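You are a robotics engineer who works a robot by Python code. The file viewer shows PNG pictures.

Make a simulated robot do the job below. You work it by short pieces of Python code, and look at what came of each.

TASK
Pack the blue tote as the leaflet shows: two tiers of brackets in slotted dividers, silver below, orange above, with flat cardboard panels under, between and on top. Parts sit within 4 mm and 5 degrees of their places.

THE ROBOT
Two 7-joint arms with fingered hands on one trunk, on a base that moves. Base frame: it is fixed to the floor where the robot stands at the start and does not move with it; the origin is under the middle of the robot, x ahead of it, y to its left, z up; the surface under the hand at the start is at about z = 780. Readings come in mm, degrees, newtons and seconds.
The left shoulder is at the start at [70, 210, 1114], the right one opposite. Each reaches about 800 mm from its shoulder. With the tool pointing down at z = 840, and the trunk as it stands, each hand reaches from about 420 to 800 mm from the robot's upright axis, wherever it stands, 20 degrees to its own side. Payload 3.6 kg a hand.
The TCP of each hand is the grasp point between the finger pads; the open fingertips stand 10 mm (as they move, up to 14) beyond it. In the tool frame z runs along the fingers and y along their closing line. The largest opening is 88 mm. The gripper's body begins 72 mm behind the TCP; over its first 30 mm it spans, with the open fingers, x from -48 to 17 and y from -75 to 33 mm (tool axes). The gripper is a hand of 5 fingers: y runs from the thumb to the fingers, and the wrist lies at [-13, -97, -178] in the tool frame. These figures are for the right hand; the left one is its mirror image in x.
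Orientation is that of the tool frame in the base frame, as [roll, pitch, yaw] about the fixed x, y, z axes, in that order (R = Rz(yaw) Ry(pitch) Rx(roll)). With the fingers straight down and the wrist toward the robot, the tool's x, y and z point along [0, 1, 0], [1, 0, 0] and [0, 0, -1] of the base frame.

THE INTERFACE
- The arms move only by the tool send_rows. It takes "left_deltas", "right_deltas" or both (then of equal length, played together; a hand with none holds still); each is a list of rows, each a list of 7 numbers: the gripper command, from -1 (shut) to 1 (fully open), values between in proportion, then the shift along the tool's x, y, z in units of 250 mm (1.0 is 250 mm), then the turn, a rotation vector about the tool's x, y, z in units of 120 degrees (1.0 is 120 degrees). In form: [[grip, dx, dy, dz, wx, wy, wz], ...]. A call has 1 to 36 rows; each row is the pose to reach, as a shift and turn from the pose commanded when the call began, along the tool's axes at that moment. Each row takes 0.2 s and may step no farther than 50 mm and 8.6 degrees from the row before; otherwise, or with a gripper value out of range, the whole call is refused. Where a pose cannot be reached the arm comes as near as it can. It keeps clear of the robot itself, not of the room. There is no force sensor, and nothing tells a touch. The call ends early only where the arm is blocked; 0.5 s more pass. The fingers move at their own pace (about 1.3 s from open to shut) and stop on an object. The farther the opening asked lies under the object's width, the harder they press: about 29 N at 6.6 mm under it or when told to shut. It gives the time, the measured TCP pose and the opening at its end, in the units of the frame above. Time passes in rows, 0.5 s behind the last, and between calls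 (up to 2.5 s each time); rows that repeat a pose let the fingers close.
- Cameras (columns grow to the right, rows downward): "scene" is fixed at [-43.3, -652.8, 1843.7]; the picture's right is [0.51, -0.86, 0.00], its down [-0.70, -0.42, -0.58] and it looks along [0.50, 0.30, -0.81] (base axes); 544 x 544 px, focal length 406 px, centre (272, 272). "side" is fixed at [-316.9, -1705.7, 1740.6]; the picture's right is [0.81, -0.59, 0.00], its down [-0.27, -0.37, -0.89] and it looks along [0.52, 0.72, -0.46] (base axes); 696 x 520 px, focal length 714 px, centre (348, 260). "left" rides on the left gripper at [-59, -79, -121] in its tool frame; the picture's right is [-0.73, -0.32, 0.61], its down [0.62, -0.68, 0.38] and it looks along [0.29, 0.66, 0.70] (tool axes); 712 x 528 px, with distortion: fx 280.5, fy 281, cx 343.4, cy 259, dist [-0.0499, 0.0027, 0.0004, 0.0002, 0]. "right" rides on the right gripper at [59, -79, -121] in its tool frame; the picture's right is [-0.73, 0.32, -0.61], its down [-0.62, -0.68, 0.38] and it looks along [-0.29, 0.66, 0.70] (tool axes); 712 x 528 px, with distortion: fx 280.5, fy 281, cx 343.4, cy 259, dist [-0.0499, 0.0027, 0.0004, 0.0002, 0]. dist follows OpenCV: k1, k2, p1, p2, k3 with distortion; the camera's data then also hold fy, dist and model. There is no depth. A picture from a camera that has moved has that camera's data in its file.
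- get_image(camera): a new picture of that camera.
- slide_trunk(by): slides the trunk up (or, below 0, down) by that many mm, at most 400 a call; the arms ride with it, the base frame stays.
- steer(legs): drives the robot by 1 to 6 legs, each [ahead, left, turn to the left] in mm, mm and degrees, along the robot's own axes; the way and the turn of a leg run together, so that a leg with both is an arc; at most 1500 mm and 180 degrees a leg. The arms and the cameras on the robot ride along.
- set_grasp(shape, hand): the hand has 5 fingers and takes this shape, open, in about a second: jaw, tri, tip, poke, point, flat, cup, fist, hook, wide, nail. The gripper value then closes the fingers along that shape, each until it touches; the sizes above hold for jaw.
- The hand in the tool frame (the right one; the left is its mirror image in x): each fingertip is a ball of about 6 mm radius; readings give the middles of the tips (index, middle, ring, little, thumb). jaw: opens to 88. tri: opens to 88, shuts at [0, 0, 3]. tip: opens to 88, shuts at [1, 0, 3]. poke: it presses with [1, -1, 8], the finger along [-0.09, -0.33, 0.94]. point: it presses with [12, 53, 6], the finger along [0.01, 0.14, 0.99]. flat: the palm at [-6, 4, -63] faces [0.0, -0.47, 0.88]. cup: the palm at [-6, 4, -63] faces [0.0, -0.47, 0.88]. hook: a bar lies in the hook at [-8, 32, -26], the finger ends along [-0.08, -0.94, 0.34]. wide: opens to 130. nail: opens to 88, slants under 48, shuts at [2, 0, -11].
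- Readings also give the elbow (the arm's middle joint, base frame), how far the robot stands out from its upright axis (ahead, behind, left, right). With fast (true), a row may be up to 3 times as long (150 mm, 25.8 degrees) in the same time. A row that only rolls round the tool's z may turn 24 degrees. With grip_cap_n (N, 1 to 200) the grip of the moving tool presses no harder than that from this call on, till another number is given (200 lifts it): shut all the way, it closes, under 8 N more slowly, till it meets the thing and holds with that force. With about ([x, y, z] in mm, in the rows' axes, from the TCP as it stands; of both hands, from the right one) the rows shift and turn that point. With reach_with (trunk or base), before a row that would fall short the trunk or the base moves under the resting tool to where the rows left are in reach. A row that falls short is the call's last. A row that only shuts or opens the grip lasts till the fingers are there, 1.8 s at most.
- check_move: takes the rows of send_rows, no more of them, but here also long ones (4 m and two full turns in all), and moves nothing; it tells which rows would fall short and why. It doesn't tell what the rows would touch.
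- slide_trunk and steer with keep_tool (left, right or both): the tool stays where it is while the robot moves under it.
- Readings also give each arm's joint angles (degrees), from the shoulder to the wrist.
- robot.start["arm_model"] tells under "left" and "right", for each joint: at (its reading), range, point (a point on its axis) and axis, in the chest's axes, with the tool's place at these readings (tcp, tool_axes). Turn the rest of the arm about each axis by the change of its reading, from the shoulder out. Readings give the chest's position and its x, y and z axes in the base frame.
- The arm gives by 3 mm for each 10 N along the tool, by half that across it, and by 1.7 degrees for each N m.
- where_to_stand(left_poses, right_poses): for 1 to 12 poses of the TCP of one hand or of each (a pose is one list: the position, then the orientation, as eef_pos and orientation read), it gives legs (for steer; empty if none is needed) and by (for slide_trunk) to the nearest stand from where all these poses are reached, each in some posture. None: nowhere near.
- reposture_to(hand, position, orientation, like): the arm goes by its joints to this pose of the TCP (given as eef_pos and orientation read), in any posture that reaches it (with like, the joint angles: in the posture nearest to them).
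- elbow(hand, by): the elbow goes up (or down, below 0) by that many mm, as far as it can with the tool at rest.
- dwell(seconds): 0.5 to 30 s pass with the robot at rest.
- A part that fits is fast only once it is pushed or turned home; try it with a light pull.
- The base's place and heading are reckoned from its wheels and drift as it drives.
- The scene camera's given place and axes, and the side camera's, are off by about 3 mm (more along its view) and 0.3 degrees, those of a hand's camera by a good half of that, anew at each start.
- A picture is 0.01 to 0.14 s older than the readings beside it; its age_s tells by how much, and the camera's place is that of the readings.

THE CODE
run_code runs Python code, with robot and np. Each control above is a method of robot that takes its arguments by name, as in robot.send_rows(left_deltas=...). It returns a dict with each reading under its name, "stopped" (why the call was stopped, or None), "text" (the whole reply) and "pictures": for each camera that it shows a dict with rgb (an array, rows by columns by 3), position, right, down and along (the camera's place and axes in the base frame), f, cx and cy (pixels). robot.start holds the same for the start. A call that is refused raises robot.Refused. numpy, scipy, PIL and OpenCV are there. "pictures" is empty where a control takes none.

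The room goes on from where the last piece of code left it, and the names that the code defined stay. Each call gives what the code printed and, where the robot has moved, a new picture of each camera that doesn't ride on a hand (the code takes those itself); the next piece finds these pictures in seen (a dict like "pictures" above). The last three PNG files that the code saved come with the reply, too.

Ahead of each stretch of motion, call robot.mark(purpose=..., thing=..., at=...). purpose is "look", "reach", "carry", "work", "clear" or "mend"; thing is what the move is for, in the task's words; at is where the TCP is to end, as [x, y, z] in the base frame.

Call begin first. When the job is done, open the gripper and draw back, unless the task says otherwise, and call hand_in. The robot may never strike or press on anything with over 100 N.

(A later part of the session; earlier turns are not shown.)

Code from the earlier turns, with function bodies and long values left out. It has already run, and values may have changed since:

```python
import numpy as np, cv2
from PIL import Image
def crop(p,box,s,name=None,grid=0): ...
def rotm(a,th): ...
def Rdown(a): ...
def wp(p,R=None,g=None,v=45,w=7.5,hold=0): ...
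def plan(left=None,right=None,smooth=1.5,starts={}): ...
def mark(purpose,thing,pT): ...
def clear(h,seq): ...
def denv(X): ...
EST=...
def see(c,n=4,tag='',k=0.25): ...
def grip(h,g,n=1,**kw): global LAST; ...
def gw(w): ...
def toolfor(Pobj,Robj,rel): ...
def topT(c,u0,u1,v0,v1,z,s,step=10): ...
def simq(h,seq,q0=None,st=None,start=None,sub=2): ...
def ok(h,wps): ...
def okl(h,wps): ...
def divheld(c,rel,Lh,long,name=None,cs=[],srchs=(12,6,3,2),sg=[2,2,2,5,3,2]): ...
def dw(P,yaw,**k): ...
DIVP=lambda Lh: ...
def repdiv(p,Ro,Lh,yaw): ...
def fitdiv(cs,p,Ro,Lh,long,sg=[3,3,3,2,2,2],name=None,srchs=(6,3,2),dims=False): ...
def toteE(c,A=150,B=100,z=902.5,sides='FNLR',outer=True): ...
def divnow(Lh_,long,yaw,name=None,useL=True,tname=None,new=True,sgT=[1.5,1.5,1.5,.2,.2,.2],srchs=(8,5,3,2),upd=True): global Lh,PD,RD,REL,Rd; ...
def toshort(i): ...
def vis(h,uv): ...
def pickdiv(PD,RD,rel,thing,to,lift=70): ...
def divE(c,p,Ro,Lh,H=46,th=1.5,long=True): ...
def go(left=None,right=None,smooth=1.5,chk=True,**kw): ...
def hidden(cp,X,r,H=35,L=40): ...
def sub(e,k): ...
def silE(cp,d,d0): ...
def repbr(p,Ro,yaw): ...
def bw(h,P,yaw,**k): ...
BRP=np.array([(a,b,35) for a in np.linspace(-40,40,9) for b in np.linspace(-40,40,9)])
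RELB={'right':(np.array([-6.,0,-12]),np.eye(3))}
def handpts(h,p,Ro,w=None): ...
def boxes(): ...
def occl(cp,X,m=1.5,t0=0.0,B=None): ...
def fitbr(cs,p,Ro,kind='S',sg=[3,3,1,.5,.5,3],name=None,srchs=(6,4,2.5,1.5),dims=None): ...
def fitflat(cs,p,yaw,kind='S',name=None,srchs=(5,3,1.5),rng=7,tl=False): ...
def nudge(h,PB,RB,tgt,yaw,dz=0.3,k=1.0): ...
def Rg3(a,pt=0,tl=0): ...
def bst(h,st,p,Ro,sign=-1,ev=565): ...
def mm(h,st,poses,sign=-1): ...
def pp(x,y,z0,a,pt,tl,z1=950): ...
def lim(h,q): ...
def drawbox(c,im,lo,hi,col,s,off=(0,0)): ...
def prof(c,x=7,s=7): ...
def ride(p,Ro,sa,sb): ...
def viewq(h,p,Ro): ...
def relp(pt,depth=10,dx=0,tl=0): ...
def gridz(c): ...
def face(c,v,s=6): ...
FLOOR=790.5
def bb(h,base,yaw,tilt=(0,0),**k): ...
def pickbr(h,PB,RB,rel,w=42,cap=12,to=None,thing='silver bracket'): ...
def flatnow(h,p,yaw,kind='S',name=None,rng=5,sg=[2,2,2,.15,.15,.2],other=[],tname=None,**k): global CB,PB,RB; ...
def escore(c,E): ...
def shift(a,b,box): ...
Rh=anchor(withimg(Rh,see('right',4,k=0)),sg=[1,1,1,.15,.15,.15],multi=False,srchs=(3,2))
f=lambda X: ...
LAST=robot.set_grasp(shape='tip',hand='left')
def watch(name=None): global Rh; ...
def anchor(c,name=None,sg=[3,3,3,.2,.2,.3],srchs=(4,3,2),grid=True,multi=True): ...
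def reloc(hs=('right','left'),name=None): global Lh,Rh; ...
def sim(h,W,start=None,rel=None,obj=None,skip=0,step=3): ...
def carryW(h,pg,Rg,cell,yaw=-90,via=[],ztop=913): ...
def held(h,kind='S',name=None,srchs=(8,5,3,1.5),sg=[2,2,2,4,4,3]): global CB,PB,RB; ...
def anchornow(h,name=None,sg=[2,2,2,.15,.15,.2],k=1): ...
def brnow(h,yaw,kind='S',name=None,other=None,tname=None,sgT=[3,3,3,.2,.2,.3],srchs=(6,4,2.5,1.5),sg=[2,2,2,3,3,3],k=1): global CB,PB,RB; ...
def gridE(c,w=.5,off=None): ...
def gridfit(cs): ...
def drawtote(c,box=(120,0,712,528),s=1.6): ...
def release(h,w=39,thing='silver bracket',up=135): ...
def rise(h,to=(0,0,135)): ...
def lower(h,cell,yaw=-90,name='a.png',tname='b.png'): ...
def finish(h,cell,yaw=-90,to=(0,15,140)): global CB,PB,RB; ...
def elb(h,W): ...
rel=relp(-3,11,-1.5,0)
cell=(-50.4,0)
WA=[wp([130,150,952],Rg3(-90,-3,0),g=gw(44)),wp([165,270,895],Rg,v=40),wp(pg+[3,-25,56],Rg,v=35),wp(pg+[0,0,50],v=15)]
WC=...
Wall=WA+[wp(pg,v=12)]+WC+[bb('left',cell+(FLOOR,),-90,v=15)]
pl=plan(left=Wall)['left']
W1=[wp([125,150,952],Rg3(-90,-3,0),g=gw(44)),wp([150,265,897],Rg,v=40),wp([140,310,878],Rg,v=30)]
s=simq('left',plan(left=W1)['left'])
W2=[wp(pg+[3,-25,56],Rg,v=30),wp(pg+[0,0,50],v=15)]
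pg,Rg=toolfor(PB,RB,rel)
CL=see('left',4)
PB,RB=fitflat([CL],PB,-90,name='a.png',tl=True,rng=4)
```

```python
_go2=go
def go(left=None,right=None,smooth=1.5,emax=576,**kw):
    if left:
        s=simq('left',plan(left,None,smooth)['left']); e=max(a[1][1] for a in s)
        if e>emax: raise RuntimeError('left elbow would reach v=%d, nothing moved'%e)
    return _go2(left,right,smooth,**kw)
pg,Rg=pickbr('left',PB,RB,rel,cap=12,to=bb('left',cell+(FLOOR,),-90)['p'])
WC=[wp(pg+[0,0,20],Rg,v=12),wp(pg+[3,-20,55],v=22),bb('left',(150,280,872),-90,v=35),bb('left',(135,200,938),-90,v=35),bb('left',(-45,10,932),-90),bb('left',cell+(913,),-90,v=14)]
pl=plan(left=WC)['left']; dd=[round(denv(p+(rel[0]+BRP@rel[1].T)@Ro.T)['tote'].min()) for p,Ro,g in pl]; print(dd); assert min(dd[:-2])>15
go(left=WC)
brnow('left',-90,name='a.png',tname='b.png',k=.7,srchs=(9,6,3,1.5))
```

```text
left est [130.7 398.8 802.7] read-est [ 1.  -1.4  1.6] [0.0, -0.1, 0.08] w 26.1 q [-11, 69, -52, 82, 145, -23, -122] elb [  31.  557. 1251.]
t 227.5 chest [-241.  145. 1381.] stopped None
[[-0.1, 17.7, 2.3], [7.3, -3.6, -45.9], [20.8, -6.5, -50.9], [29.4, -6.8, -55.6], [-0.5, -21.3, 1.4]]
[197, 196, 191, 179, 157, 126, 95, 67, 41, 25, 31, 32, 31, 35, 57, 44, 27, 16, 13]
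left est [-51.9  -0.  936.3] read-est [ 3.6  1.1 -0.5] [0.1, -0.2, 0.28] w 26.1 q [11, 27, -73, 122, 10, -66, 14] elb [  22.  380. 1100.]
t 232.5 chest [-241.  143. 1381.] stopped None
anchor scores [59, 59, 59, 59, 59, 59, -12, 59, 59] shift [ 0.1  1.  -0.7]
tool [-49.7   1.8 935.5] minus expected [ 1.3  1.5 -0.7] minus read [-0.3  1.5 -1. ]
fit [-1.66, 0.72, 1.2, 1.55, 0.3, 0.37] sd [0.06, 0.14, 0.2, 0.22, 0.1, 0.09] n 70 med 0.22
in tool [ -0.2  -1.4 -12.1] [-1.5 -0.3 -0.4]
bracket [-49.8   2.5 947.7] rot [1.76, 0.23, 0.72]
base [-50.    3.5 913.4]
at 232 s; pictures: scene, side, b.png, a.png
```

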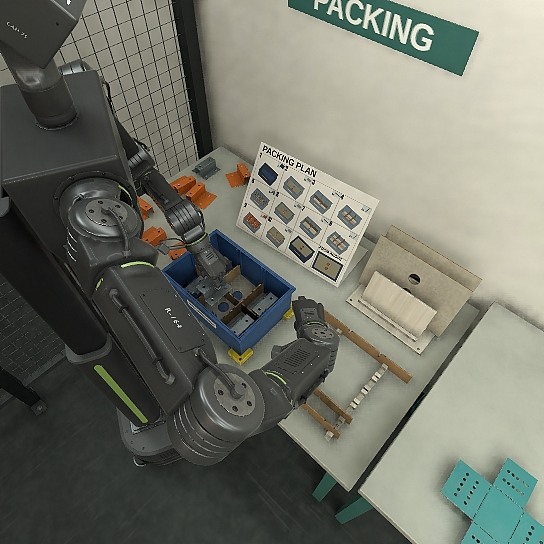

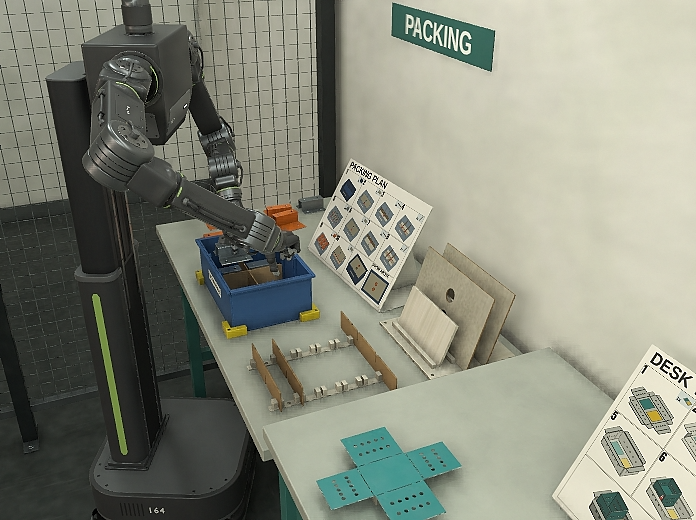

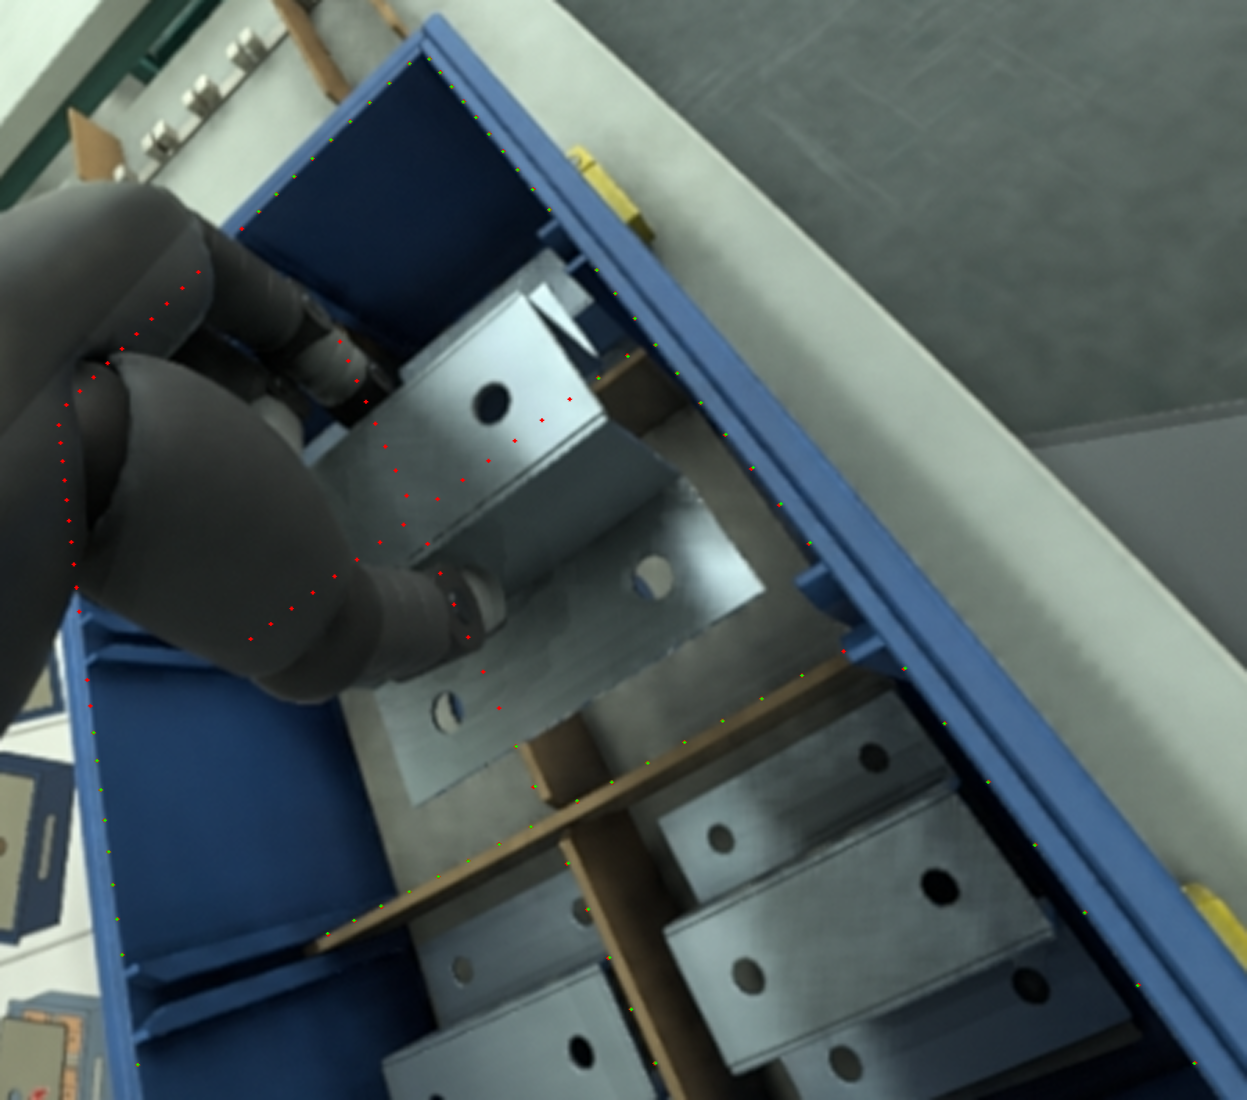

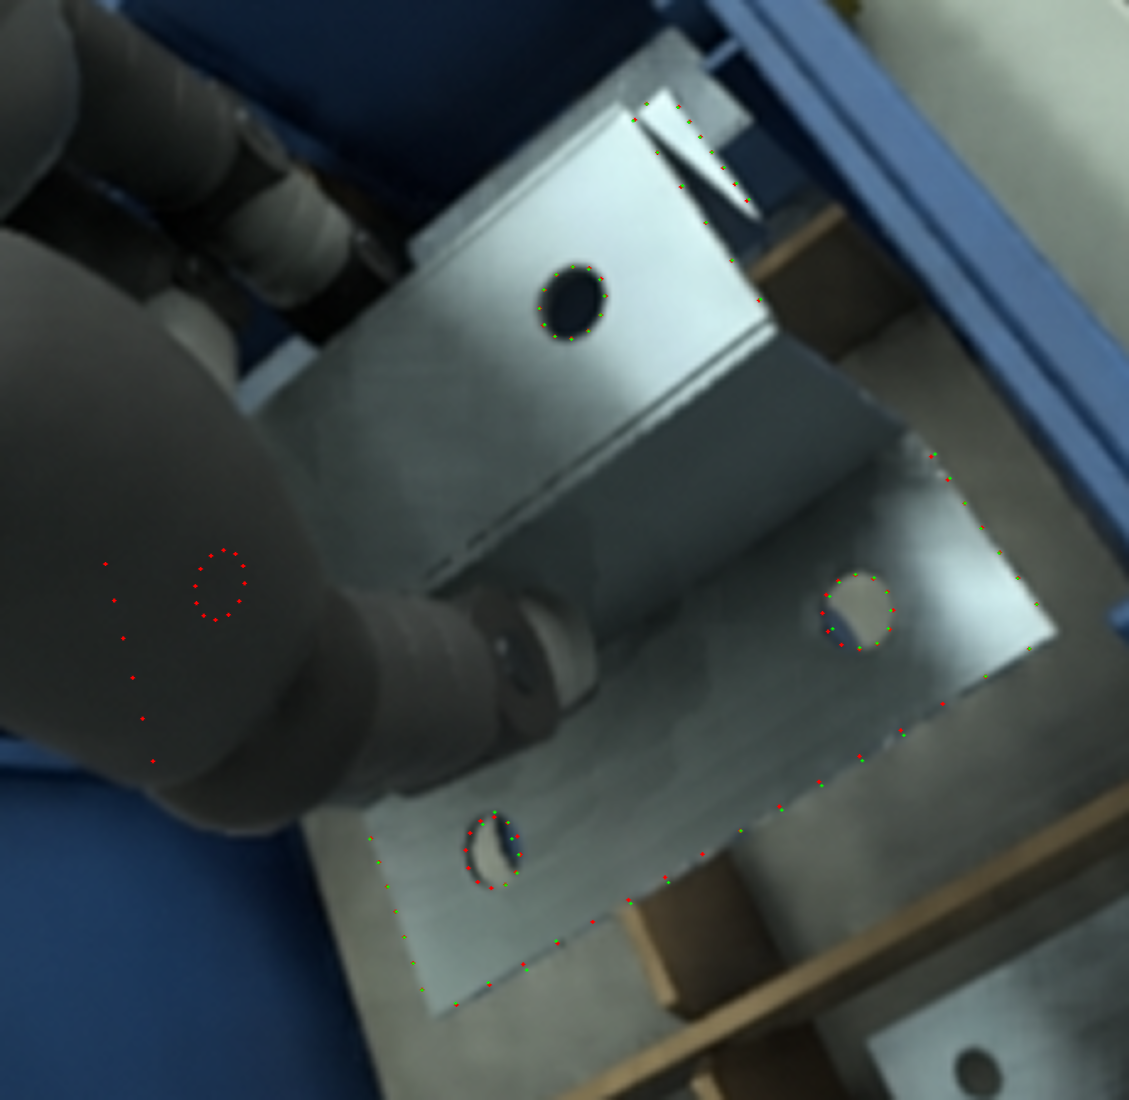

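```python
lower('left',cell)
```

```text
{}
left est [-50.2  -1.1 818.6] read-est [-1.1 -1.5  1.7] [-0.05, -0.1, 0.24] w 25.1 q [7, 23, -74, 98, 6, -43, 12] elb [  -6.  369. 1091.]
t 235.1 chest [-241.  143. 1381.] stopped None
anchor scores [51, 22, 22, -4, 51, 25, 27, 29, 37] shift [-0.8 -0.7  1.4]
tool [-50.7  -2.6 820.1] minus expected [-0.5 -1.5  1.5] minus read [-0.5  1.   1.1]
fit [-0.6, -0.57, -0.08, 0.14, -0.61, -1.41] sd [0.55, 0.66, 0.65, 0.94, 0.61, 0.83] n 19 med 0.15
in tool [ -0.8  -0.8 -12.1] [-1.3  0.3  1. ]
bracket [-51.5  -2.1 832.2] rot [0.25, -0.69, -1.23]
base [-51.1  -2.  797.9]
at 235 s; pictures: scene, side, b.png, a.png
```

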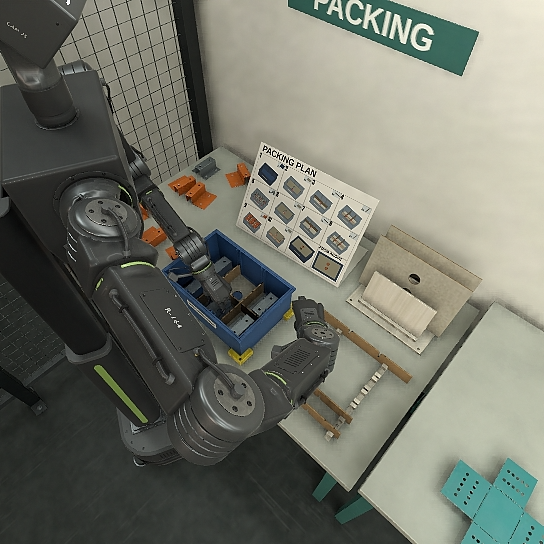

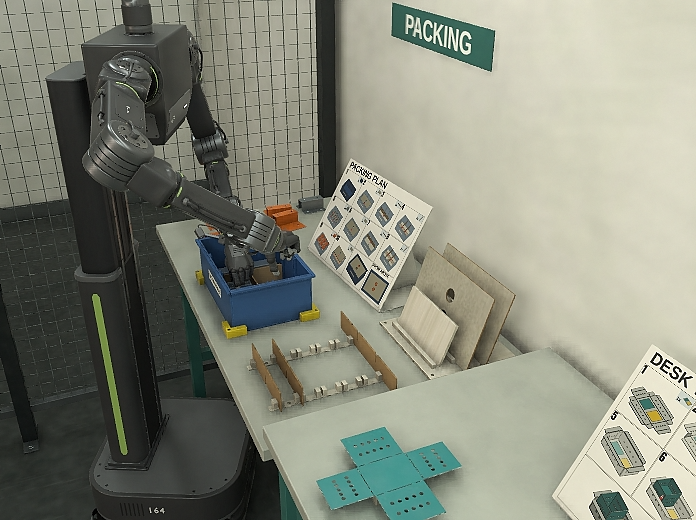

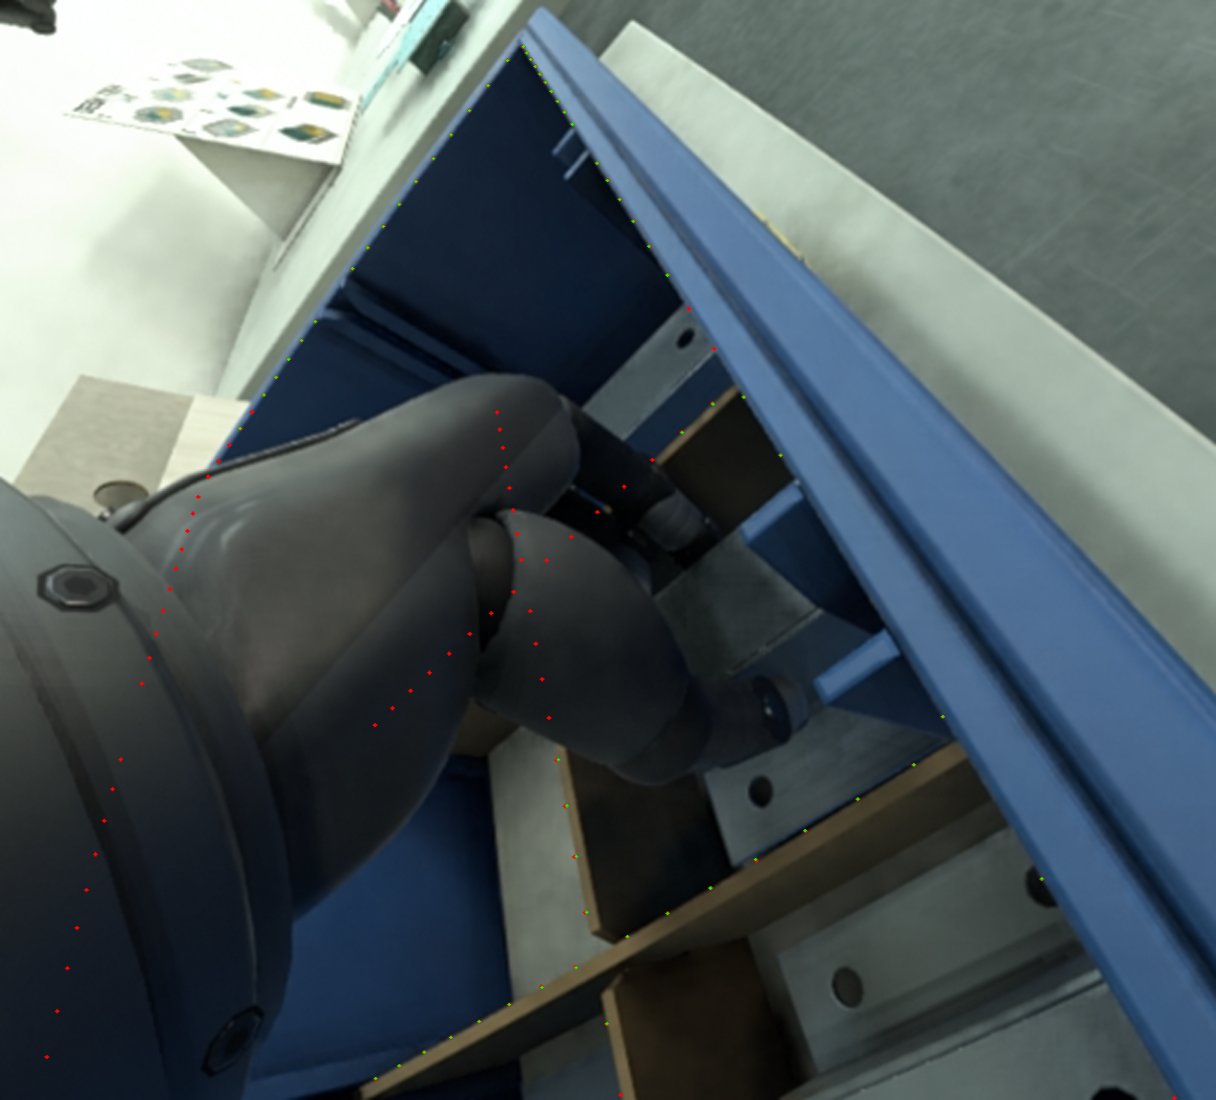

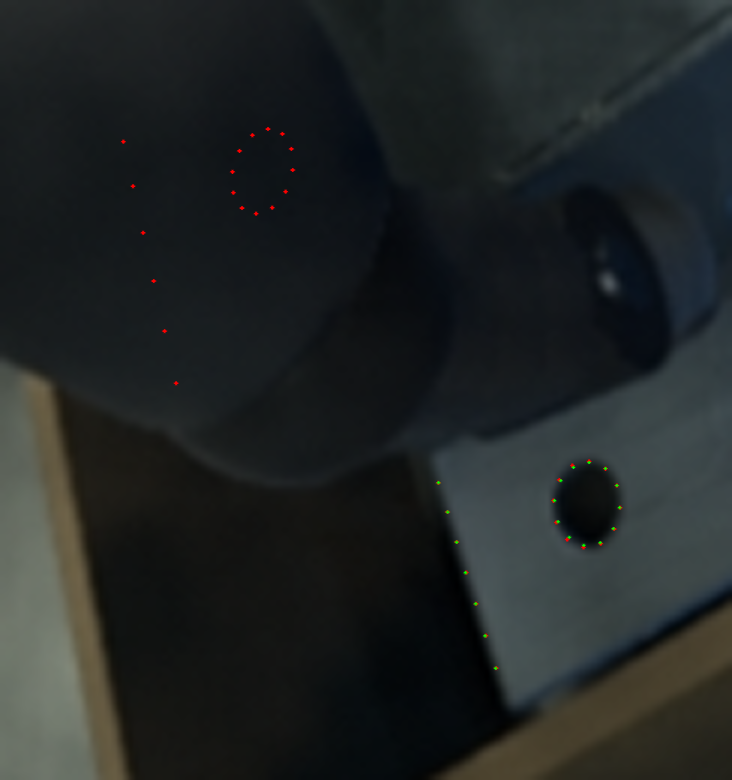

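```python
go(left=[bb('left',cell+(FLOOR,),-90,v=3,w=1)],k=0,quiet=True); release('left',up=50)
p0,R0=EST['left']; Rf=Rg3(-90,-5); pf=np.array([-50.,99.7,816.5])
W=[wp(p0+[0,0,22],R0,v=9),wp(p0+[0,3,52],v=20),wp([-50,92,868],Rf,v=30),wp(pf+[0,0,32],v=12)]
sim('left',W+[wp(pf,v=8)])
mark('mend','silver bracket',pf)
go(left=W,k=0)
CB=anchornow('left','b.png',k=.7); PB,RB=fitflat([CB],(-49.2,97.4,824.6),-90,name='a.png',rng=2); repbr(PB,RB,-90)
watch(); Ra_=Rh; crop(Rh,(0,60,330,400),3,'c.png');
```

```text
15 rows; min margin 26 j 4 err 0.3 elbow v 453 367 end q [1, 38, -74, 107, 4, -40, 14]
  hand {'table': (22, 14, 4), 'tote': (-2, 14, 12)}
   every row is in reach
left est [-50.   99.7 848.5] read-est [ 1.6 -1.2  1.2] [-0.3, 0.1, -0.22] w 37.5 q [2, 41, -74, 116, 5, -45, 14] elb [  10.  455. 1128.]
t 241.4 chest [-241.  143. 1379.] stopped None
anchor scores [78, 47, 78, 78, 47, 78, 26, 47, 47] shift [-0.1  0.6  1.3]
tool [-49.7  99.9 850.3] minus expected [0.3 0.2 1.8] minus read [-0.7  0.8  0.9]
fit [-0.76, -0.65, -1.0] sd [0.07, 0.08, 0.16] n 38 med 0.23
bracket [-49.   97.8 824.6] rot [0.0, 0.0, 0.5]
anchor scores [125] shift [-0.3  0.3  0. ]
at 241 s; pictures: scene, side, b.png, a.png, c.png
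```

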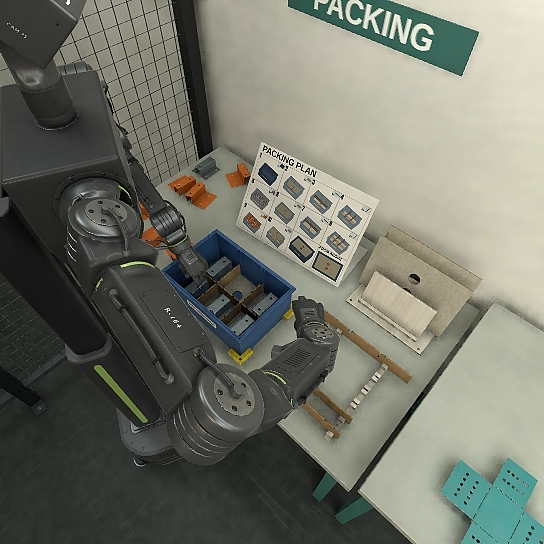

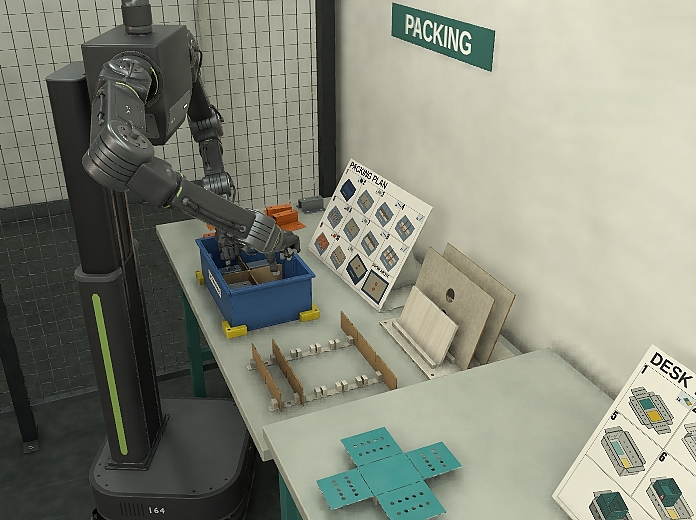

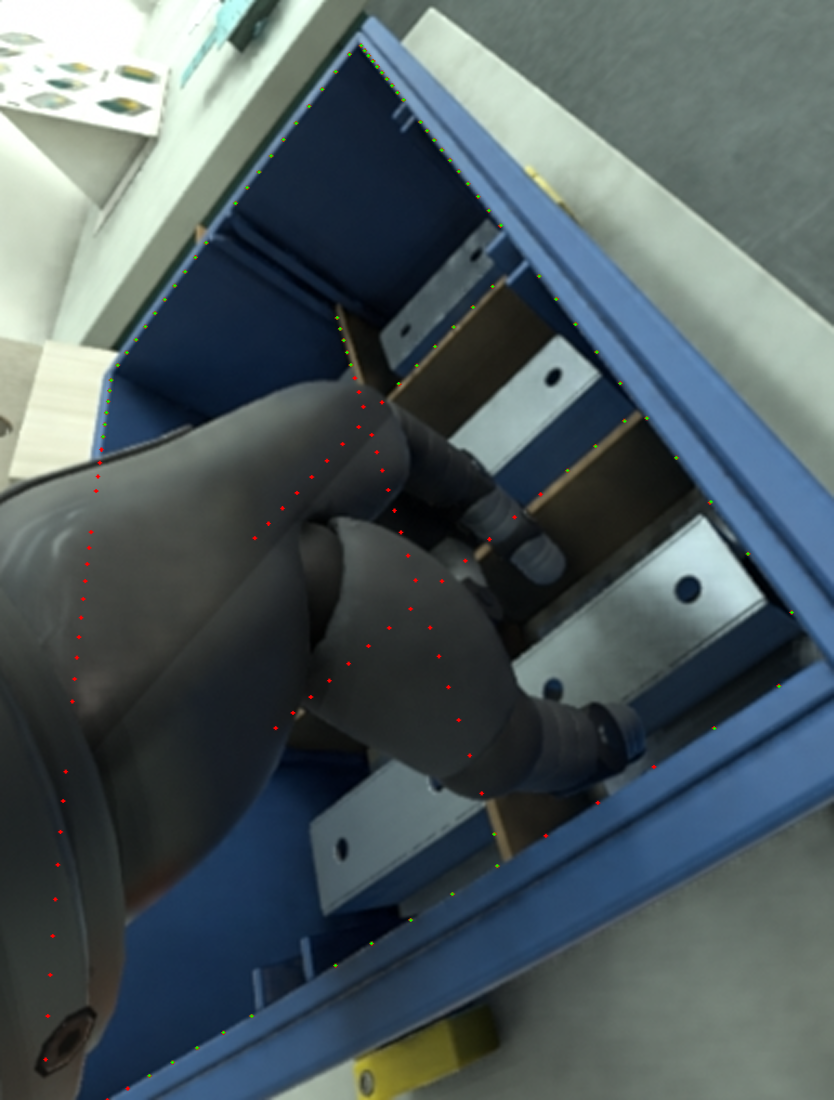

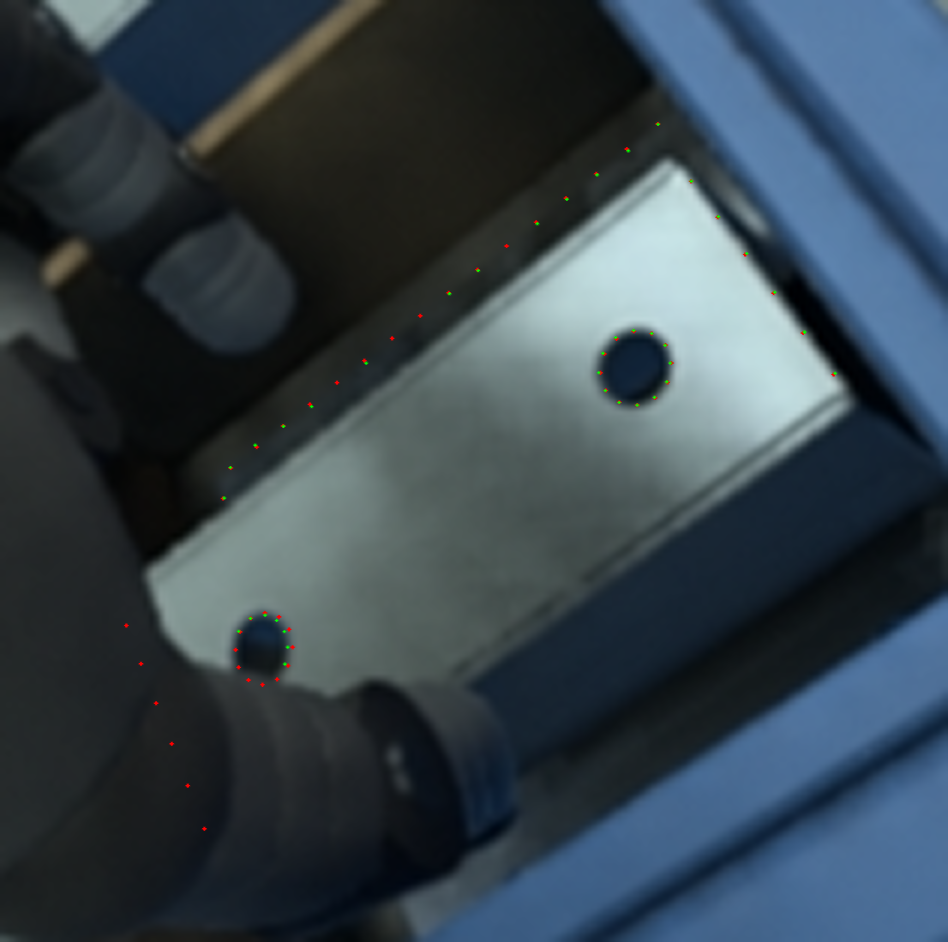

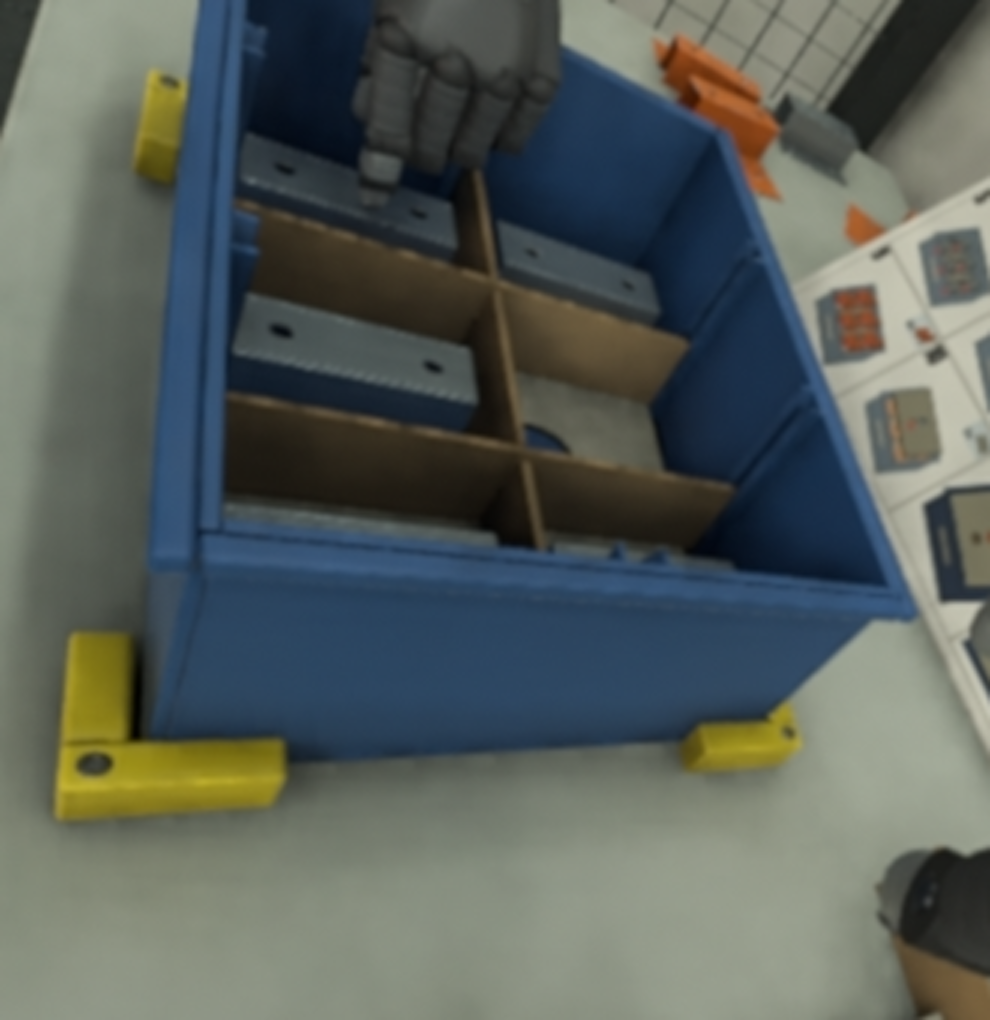

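```python
p,Ro=fitflat([Ra_],(-49,97.6,824.6),90,rng=0,srchs=(3,1.5)); repbr(p,Ro,90)
p,Ro=fitflat([Ra_],(-50.4,0,824.6),90,rng=3,srchs=(3,1.5)); repbr(p,Ro,90)
go(left=[wp(pf+[0,-.4,0],Rf,v=8)],k=0,quiet=True)
grip('left',-1,grip_cap_n=10)
CB=anchornow('left',k=.5); watch()
p,Ro=fitflat([Rh],(-49,100,824.6),90,rng=0,srchs=(3,1.5),name='a.png'); repbr(p,Ro,90)
Image.fromarray(np.hstack([topT(Ra_,-110,10,40,160,824.6,6),topT(Rh,-110,10,40,160,824.6,6)])*2).save('c.png')
```

```text
fit [0.3, 0.73, 0.22] sd [0.14, 0.29, 0.58] n 30 med 0.23
bracket [-48.7  98.3 824.6] rot [0.0, 0.0, 0.22]
fit [0.13, 0.64, -0.14] sd [0.12, 0.26, 0.53] n 30 med 0.34
bracket [-49.3  -0.4 824.6] rot [0.0, 0.0, -0.14]
left est [-50.   99.3 816.5] read-est [-0.6 -0.4 -1.4] [-0.3, 0.1, -0.22] w 27.1 q [1, 38, -74, 107, 4, -39, 14] elb [   1.  446. 1122.]
t 244.4 chest [-241.  143. 1379.] stopped None
[[-0.5, 18.3, 3.3], [6.6, -2.6, -44.7], [20.3, -6.4, -50.5], [29.6, -7.4, -55.9], [-0.6, -20.7, 2.2]]
anchor scores [63, 63, 63, 61, 63, 62, 43, 43, 43] shift [-1.1  2.1  0.1]
tool [-50.8 101.2 815.1] minus expected [-0.8  1.9 -1.4] minus read [-1.1  2.5  1.5]
anchor scores [127] shift [-0.1 -0.2 -0.1]
fit [0.55, 2.51, -2.69] sd [0.18, 0.36, 0.76] n 23 med 0.2
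bracket [-48.5 102.5 824.6] rot [0.0, 0.0, -2.69]
at 244 s; pictures: scene, side, a.png, c.png
```

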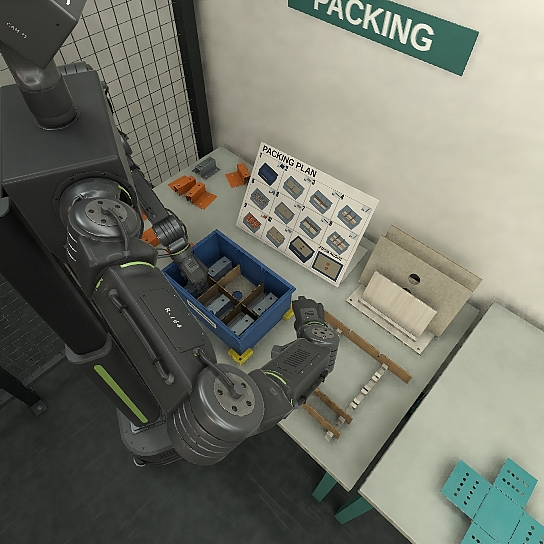

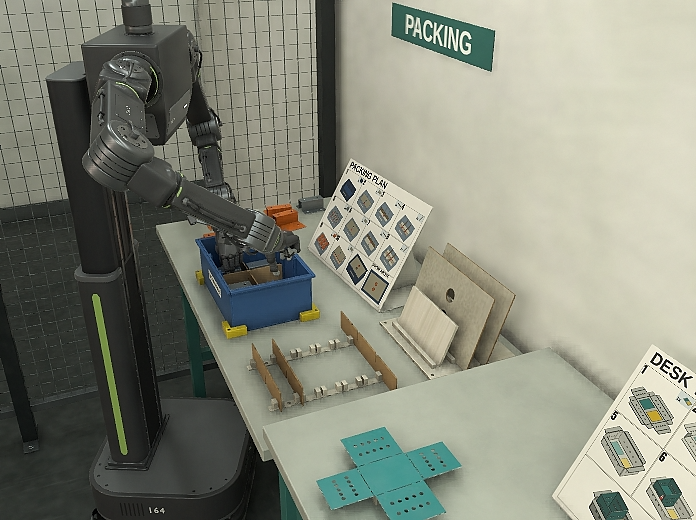

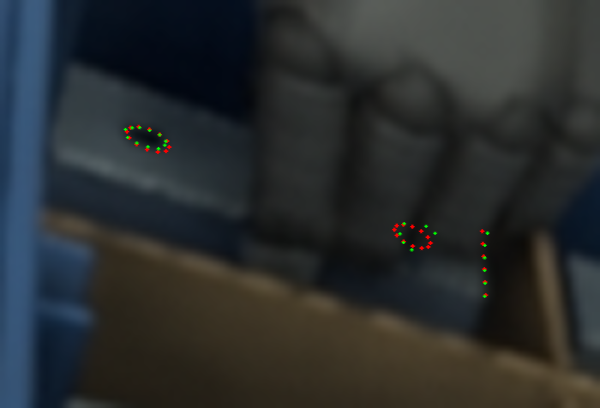

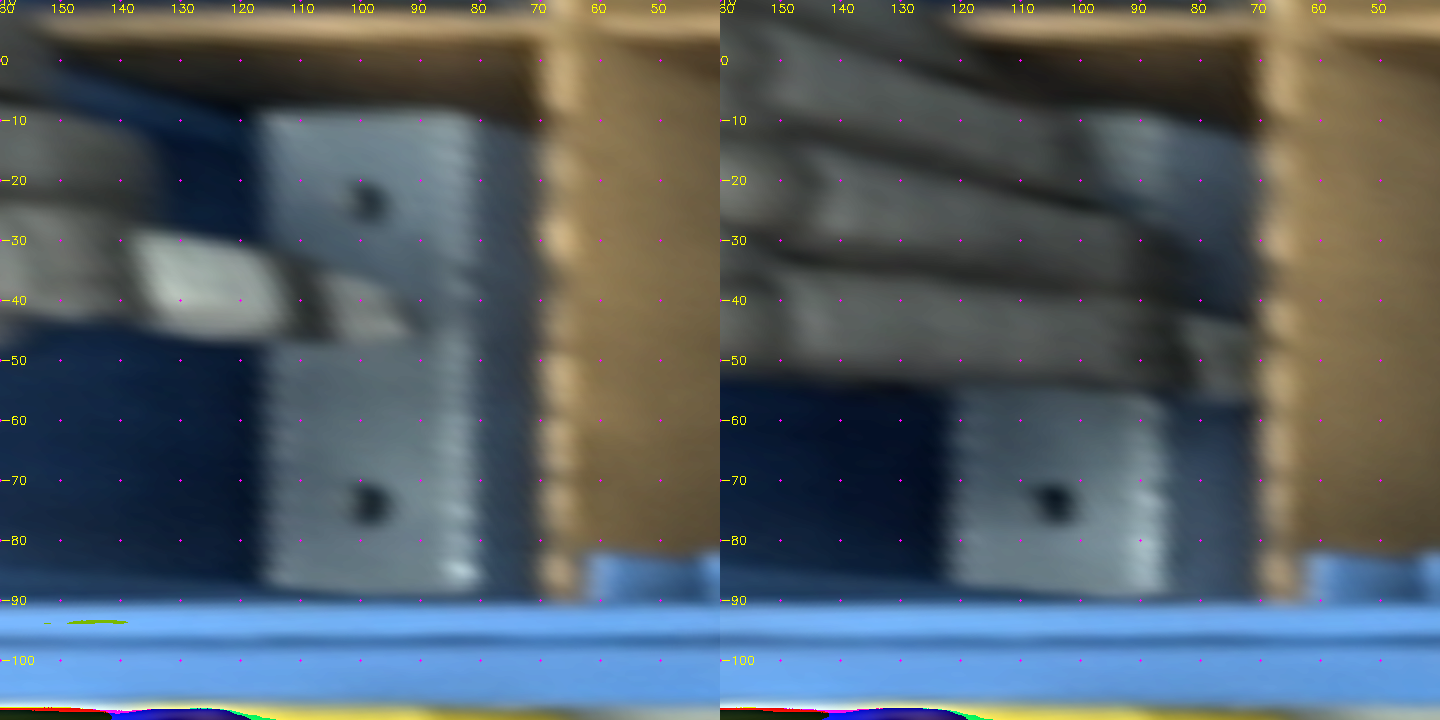

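```python
p0,R0=EST['left']; Rz=rotm([0,0,1],np.radians(.8))
go(left=[wp(p0+[-1.3,-.5,0],Rz@R0,v=1,w=1)],k=0,quiet=True)
watch(); Rb_=Rh
release('left',38); watch(); Rc_=Rh
Image.fromarray(np.hstack([topT(Rb_,-110,10,40,160,824.6,6),topT(Rc_,-110,10,40,160,824.6,6)])).save('c.png')
rise('left',(25,5,140))
CB=anchornow('left','b.png',k=.5); watch()
for c_ in ((-50,100.5),(-50,0)):
    p,Ro=fitflat([CB],c_+(824.6,),-90,rng=3,name='a.png' if c_[1] else None); repbr(p,Ro,-90)
    p,Ro=fitflat([Rh],p,90,rng=0,srchs=(3,1.5)); repbr(p,Ro,90)
```

```text
anchor scores [127] shift [-0.1  0.1 -0.1]
anchor scores [126] shift [-0.  -0.  -0.1]
anchor scores [103, 69, 104, 103, 69, 103, 69, 104, 104] shift [ 0.5  1.4 -1.2]
tool [-26.2 105.9 954. ] minus expected [ 0.5  1.2 -1.8] minus read [-0.1  1.1 -0.6]
anchor scores [134] shift [0.1 0.1 0. ]
fit [0.41, -0.16, 0.2] sd [0.05, 0.07, 0.11] n 100 med 0.22
bracket [-48.6 101.3 824.6] rot [0.0, 0.0, 0.2]
fit [-0.11, 0.63, -0.14] sd [0.14, 0.26, 0.54] n 30 med 0.19
bracket [-48.7 102.  824.6] rot [0.0, 0.0, -0.14]
fit [-0.3, -0.01, -2.49] sd [0.11, 0.19, 0.37] n 39 med 0.32
bracket [-49.3  -1.  824.6] rot [0.0, 0.0, 0.51]
fit [0.04, 0.34, 0.29] sd [0.12, 0.26, 0.52] n 30 med 0.27
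bracket [-49.3  -0.7 824.6] rot [0.0, 0.0, 0.29]
at 249 s; pictures: scene, side, c.png, b.png, a.png
```

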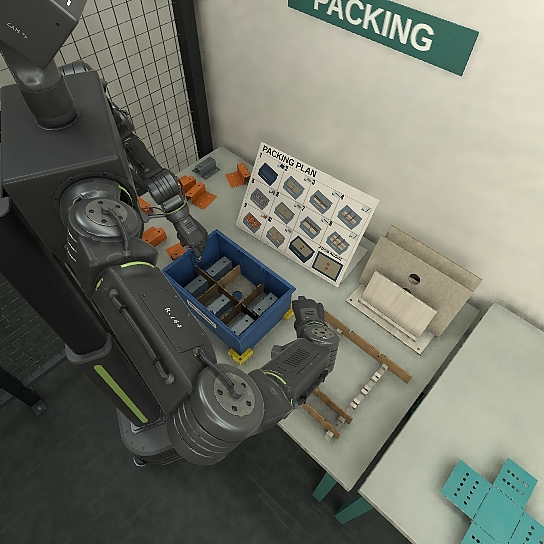

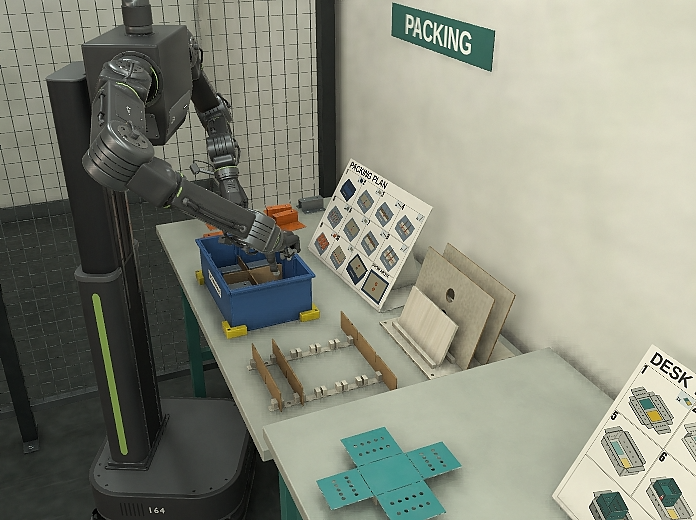

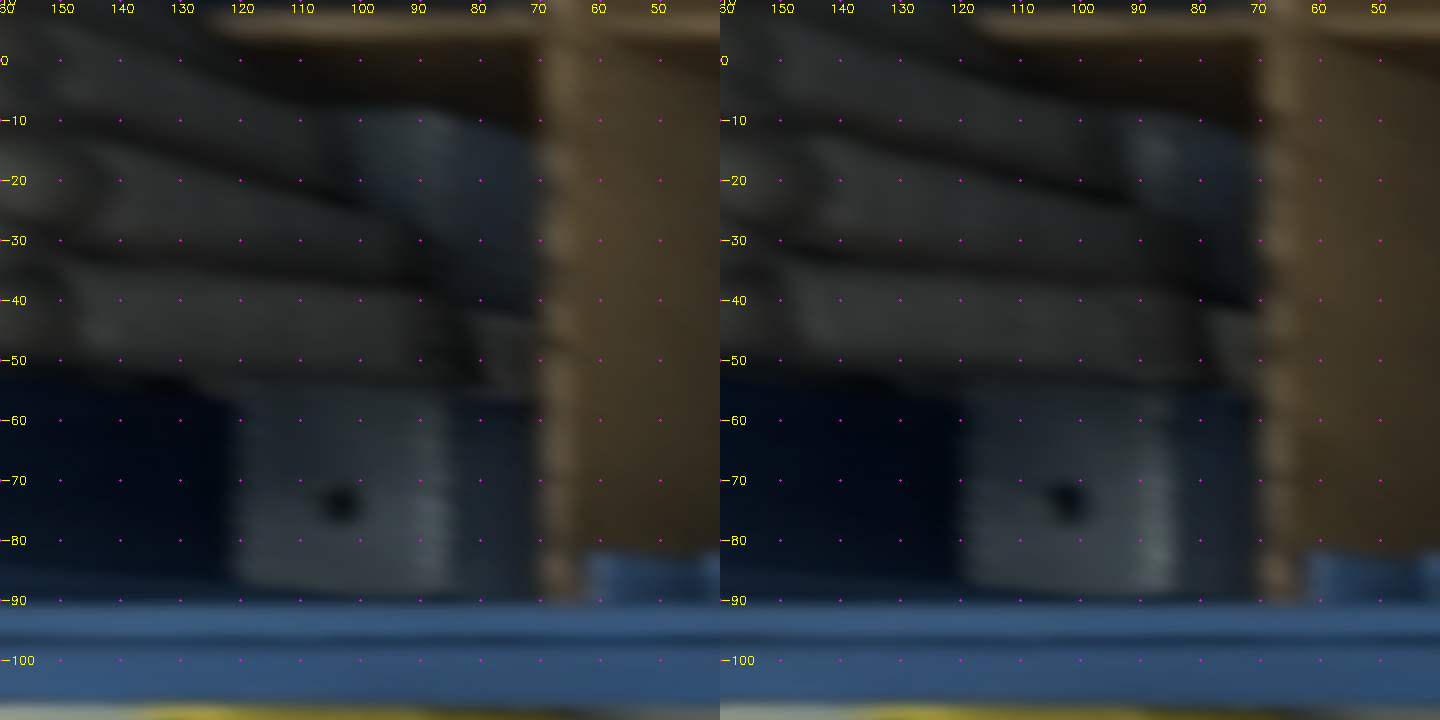

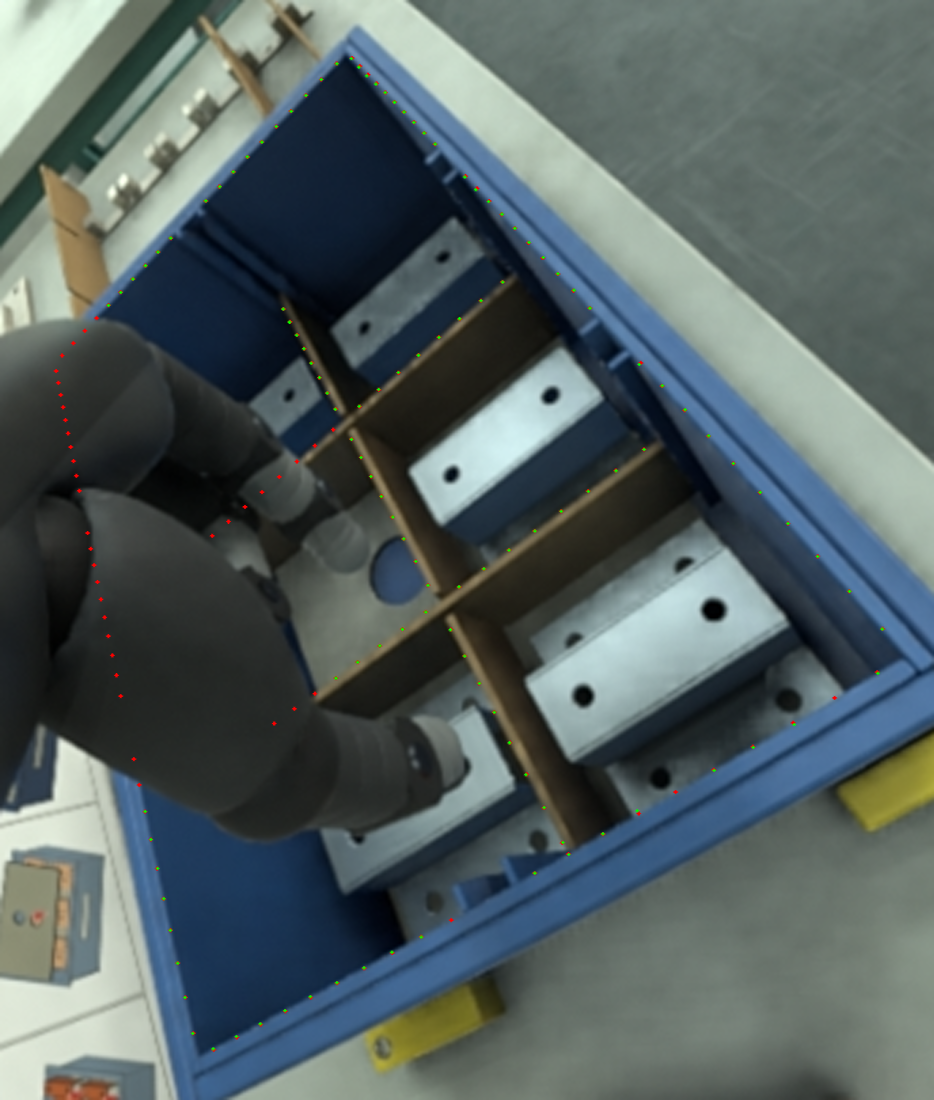

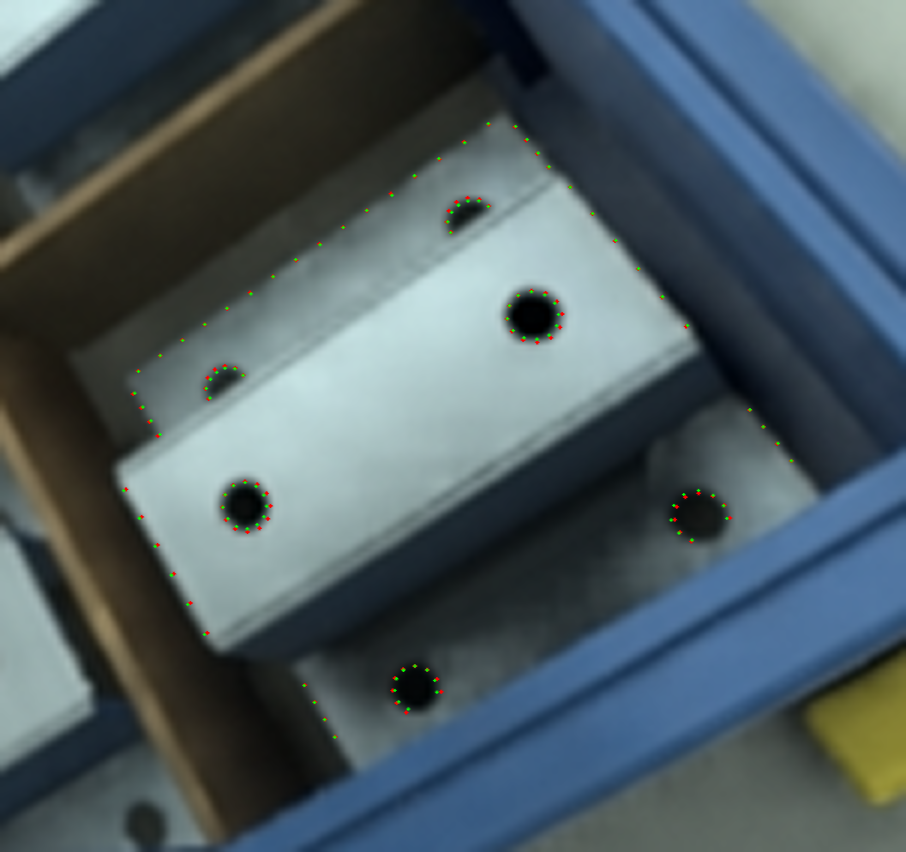

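```python
rel=relp(0,11,-1.5,4); RELB['left']=rel; cell=(50.4,0)
pg,Rg=toolfor(np.array([357,506,815.]),Rdown(90),rel)
WA=[wp([110,190,960],Rg3(-55,0,0),g=gw(44)),wp([250,340,935],Rg3(10,0,2)),wp(pg+[-15,-25,85],Rg3(75,0,4),v=35),wp(pg+[0,0,50],Rg,v=20)]
WC=[wp(pg+[0,0,20],Rg,v=12),wp(pg+[-10,-15,70],Rg3(80,0,4),v=25),bb('left',(255,345,900),15),bb('left',(130,180,938),-55),bb('left',(52,10,930),-90),bb('left',cell+(913,),-90,v=14)]
Wall=WA+[wp(pg,v=12)]+WC+[bb('left',cell+(FLOOR,),-90,v=15)]
sim('left',Wall,rel=rel,skip=29); elb('left',Wall)
print(ok('left',WA+[wp(pg,v=12)]))
```

```text
66 rows; min margin 0 j 6 err 0.3 elbow v 562 360 end q [22, 28, -81, 92, 15, -34, 14]
  hand {'table': (18, 28, 4), 'tote': (6, 65, 10)}
  load {'table': (8, 36), 'tote': (10, 36)}
   every row is in reach
[(111, 955, 482), (146, 957, 520), (183, 959, 545), (218, 955, 556), (252, 949, 561), (287, 943, 562), (321, 938, 560), (355, 929, 554), (387, 919, 544), (420, 908, 529), (452, 898, 511), (483, 883, 489), (503, 854, 444), (506, 830, 413), (506, 809, 361), (503, 829, 418), (488, 870, 477), (456, 885, 506), (422, 896, 525), (388, 908, 536), (354, 919, 544), (319, 928, 548), (284, 936, 549), (249, 945, 547), (214, 953, 542), (174, 960, 529), (106, 957, 483), (34, 954, 418), (1, 936, 385), (0, 907, 381), (0, 877, 376), (0, 847, 370), (0, 819, 362)]
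[[6, 50, -69, 137, 13, -60, 18], [-4, 67, -51, 135, 6, -46, 46], [-14, 71, -39, 130, -1, -52, 75], [-15, 70, -31, 121, 4, -62, 92], [-10, 63, -26, 107, 12, -73, 101], [3, 57, -27, 86, 20, -81, 109], [23, 47, -36, 49, 26, -78, 115], [36, 33, -39, 13, 21, -60, 109], [16, 53, -36, 64, 26, -80, 115], [6, 63, -41, 94, 20, -77, 112], [2, 70, -46, 112, 9, -70, 104], [1, 72, -52, 124, 0, -62, 90], [5, 70, -59, 131, -1, -53, 67], [18, 55, -69, 131, 11, -53, 35], [28, 36, -78, 118, 21, -53, 17], [25, 33, -80, 106, 17, -44, 16], [23, 29, -81, 93, 15, -35, 14]]
('left hand would fall short: row 30 (row 30: the arm is stretched; short by 4.0 mm and 0.0 degrees; the last pose is in reach with the trunk moved by -', 30)
at 249 s; pictures: scene, side
```

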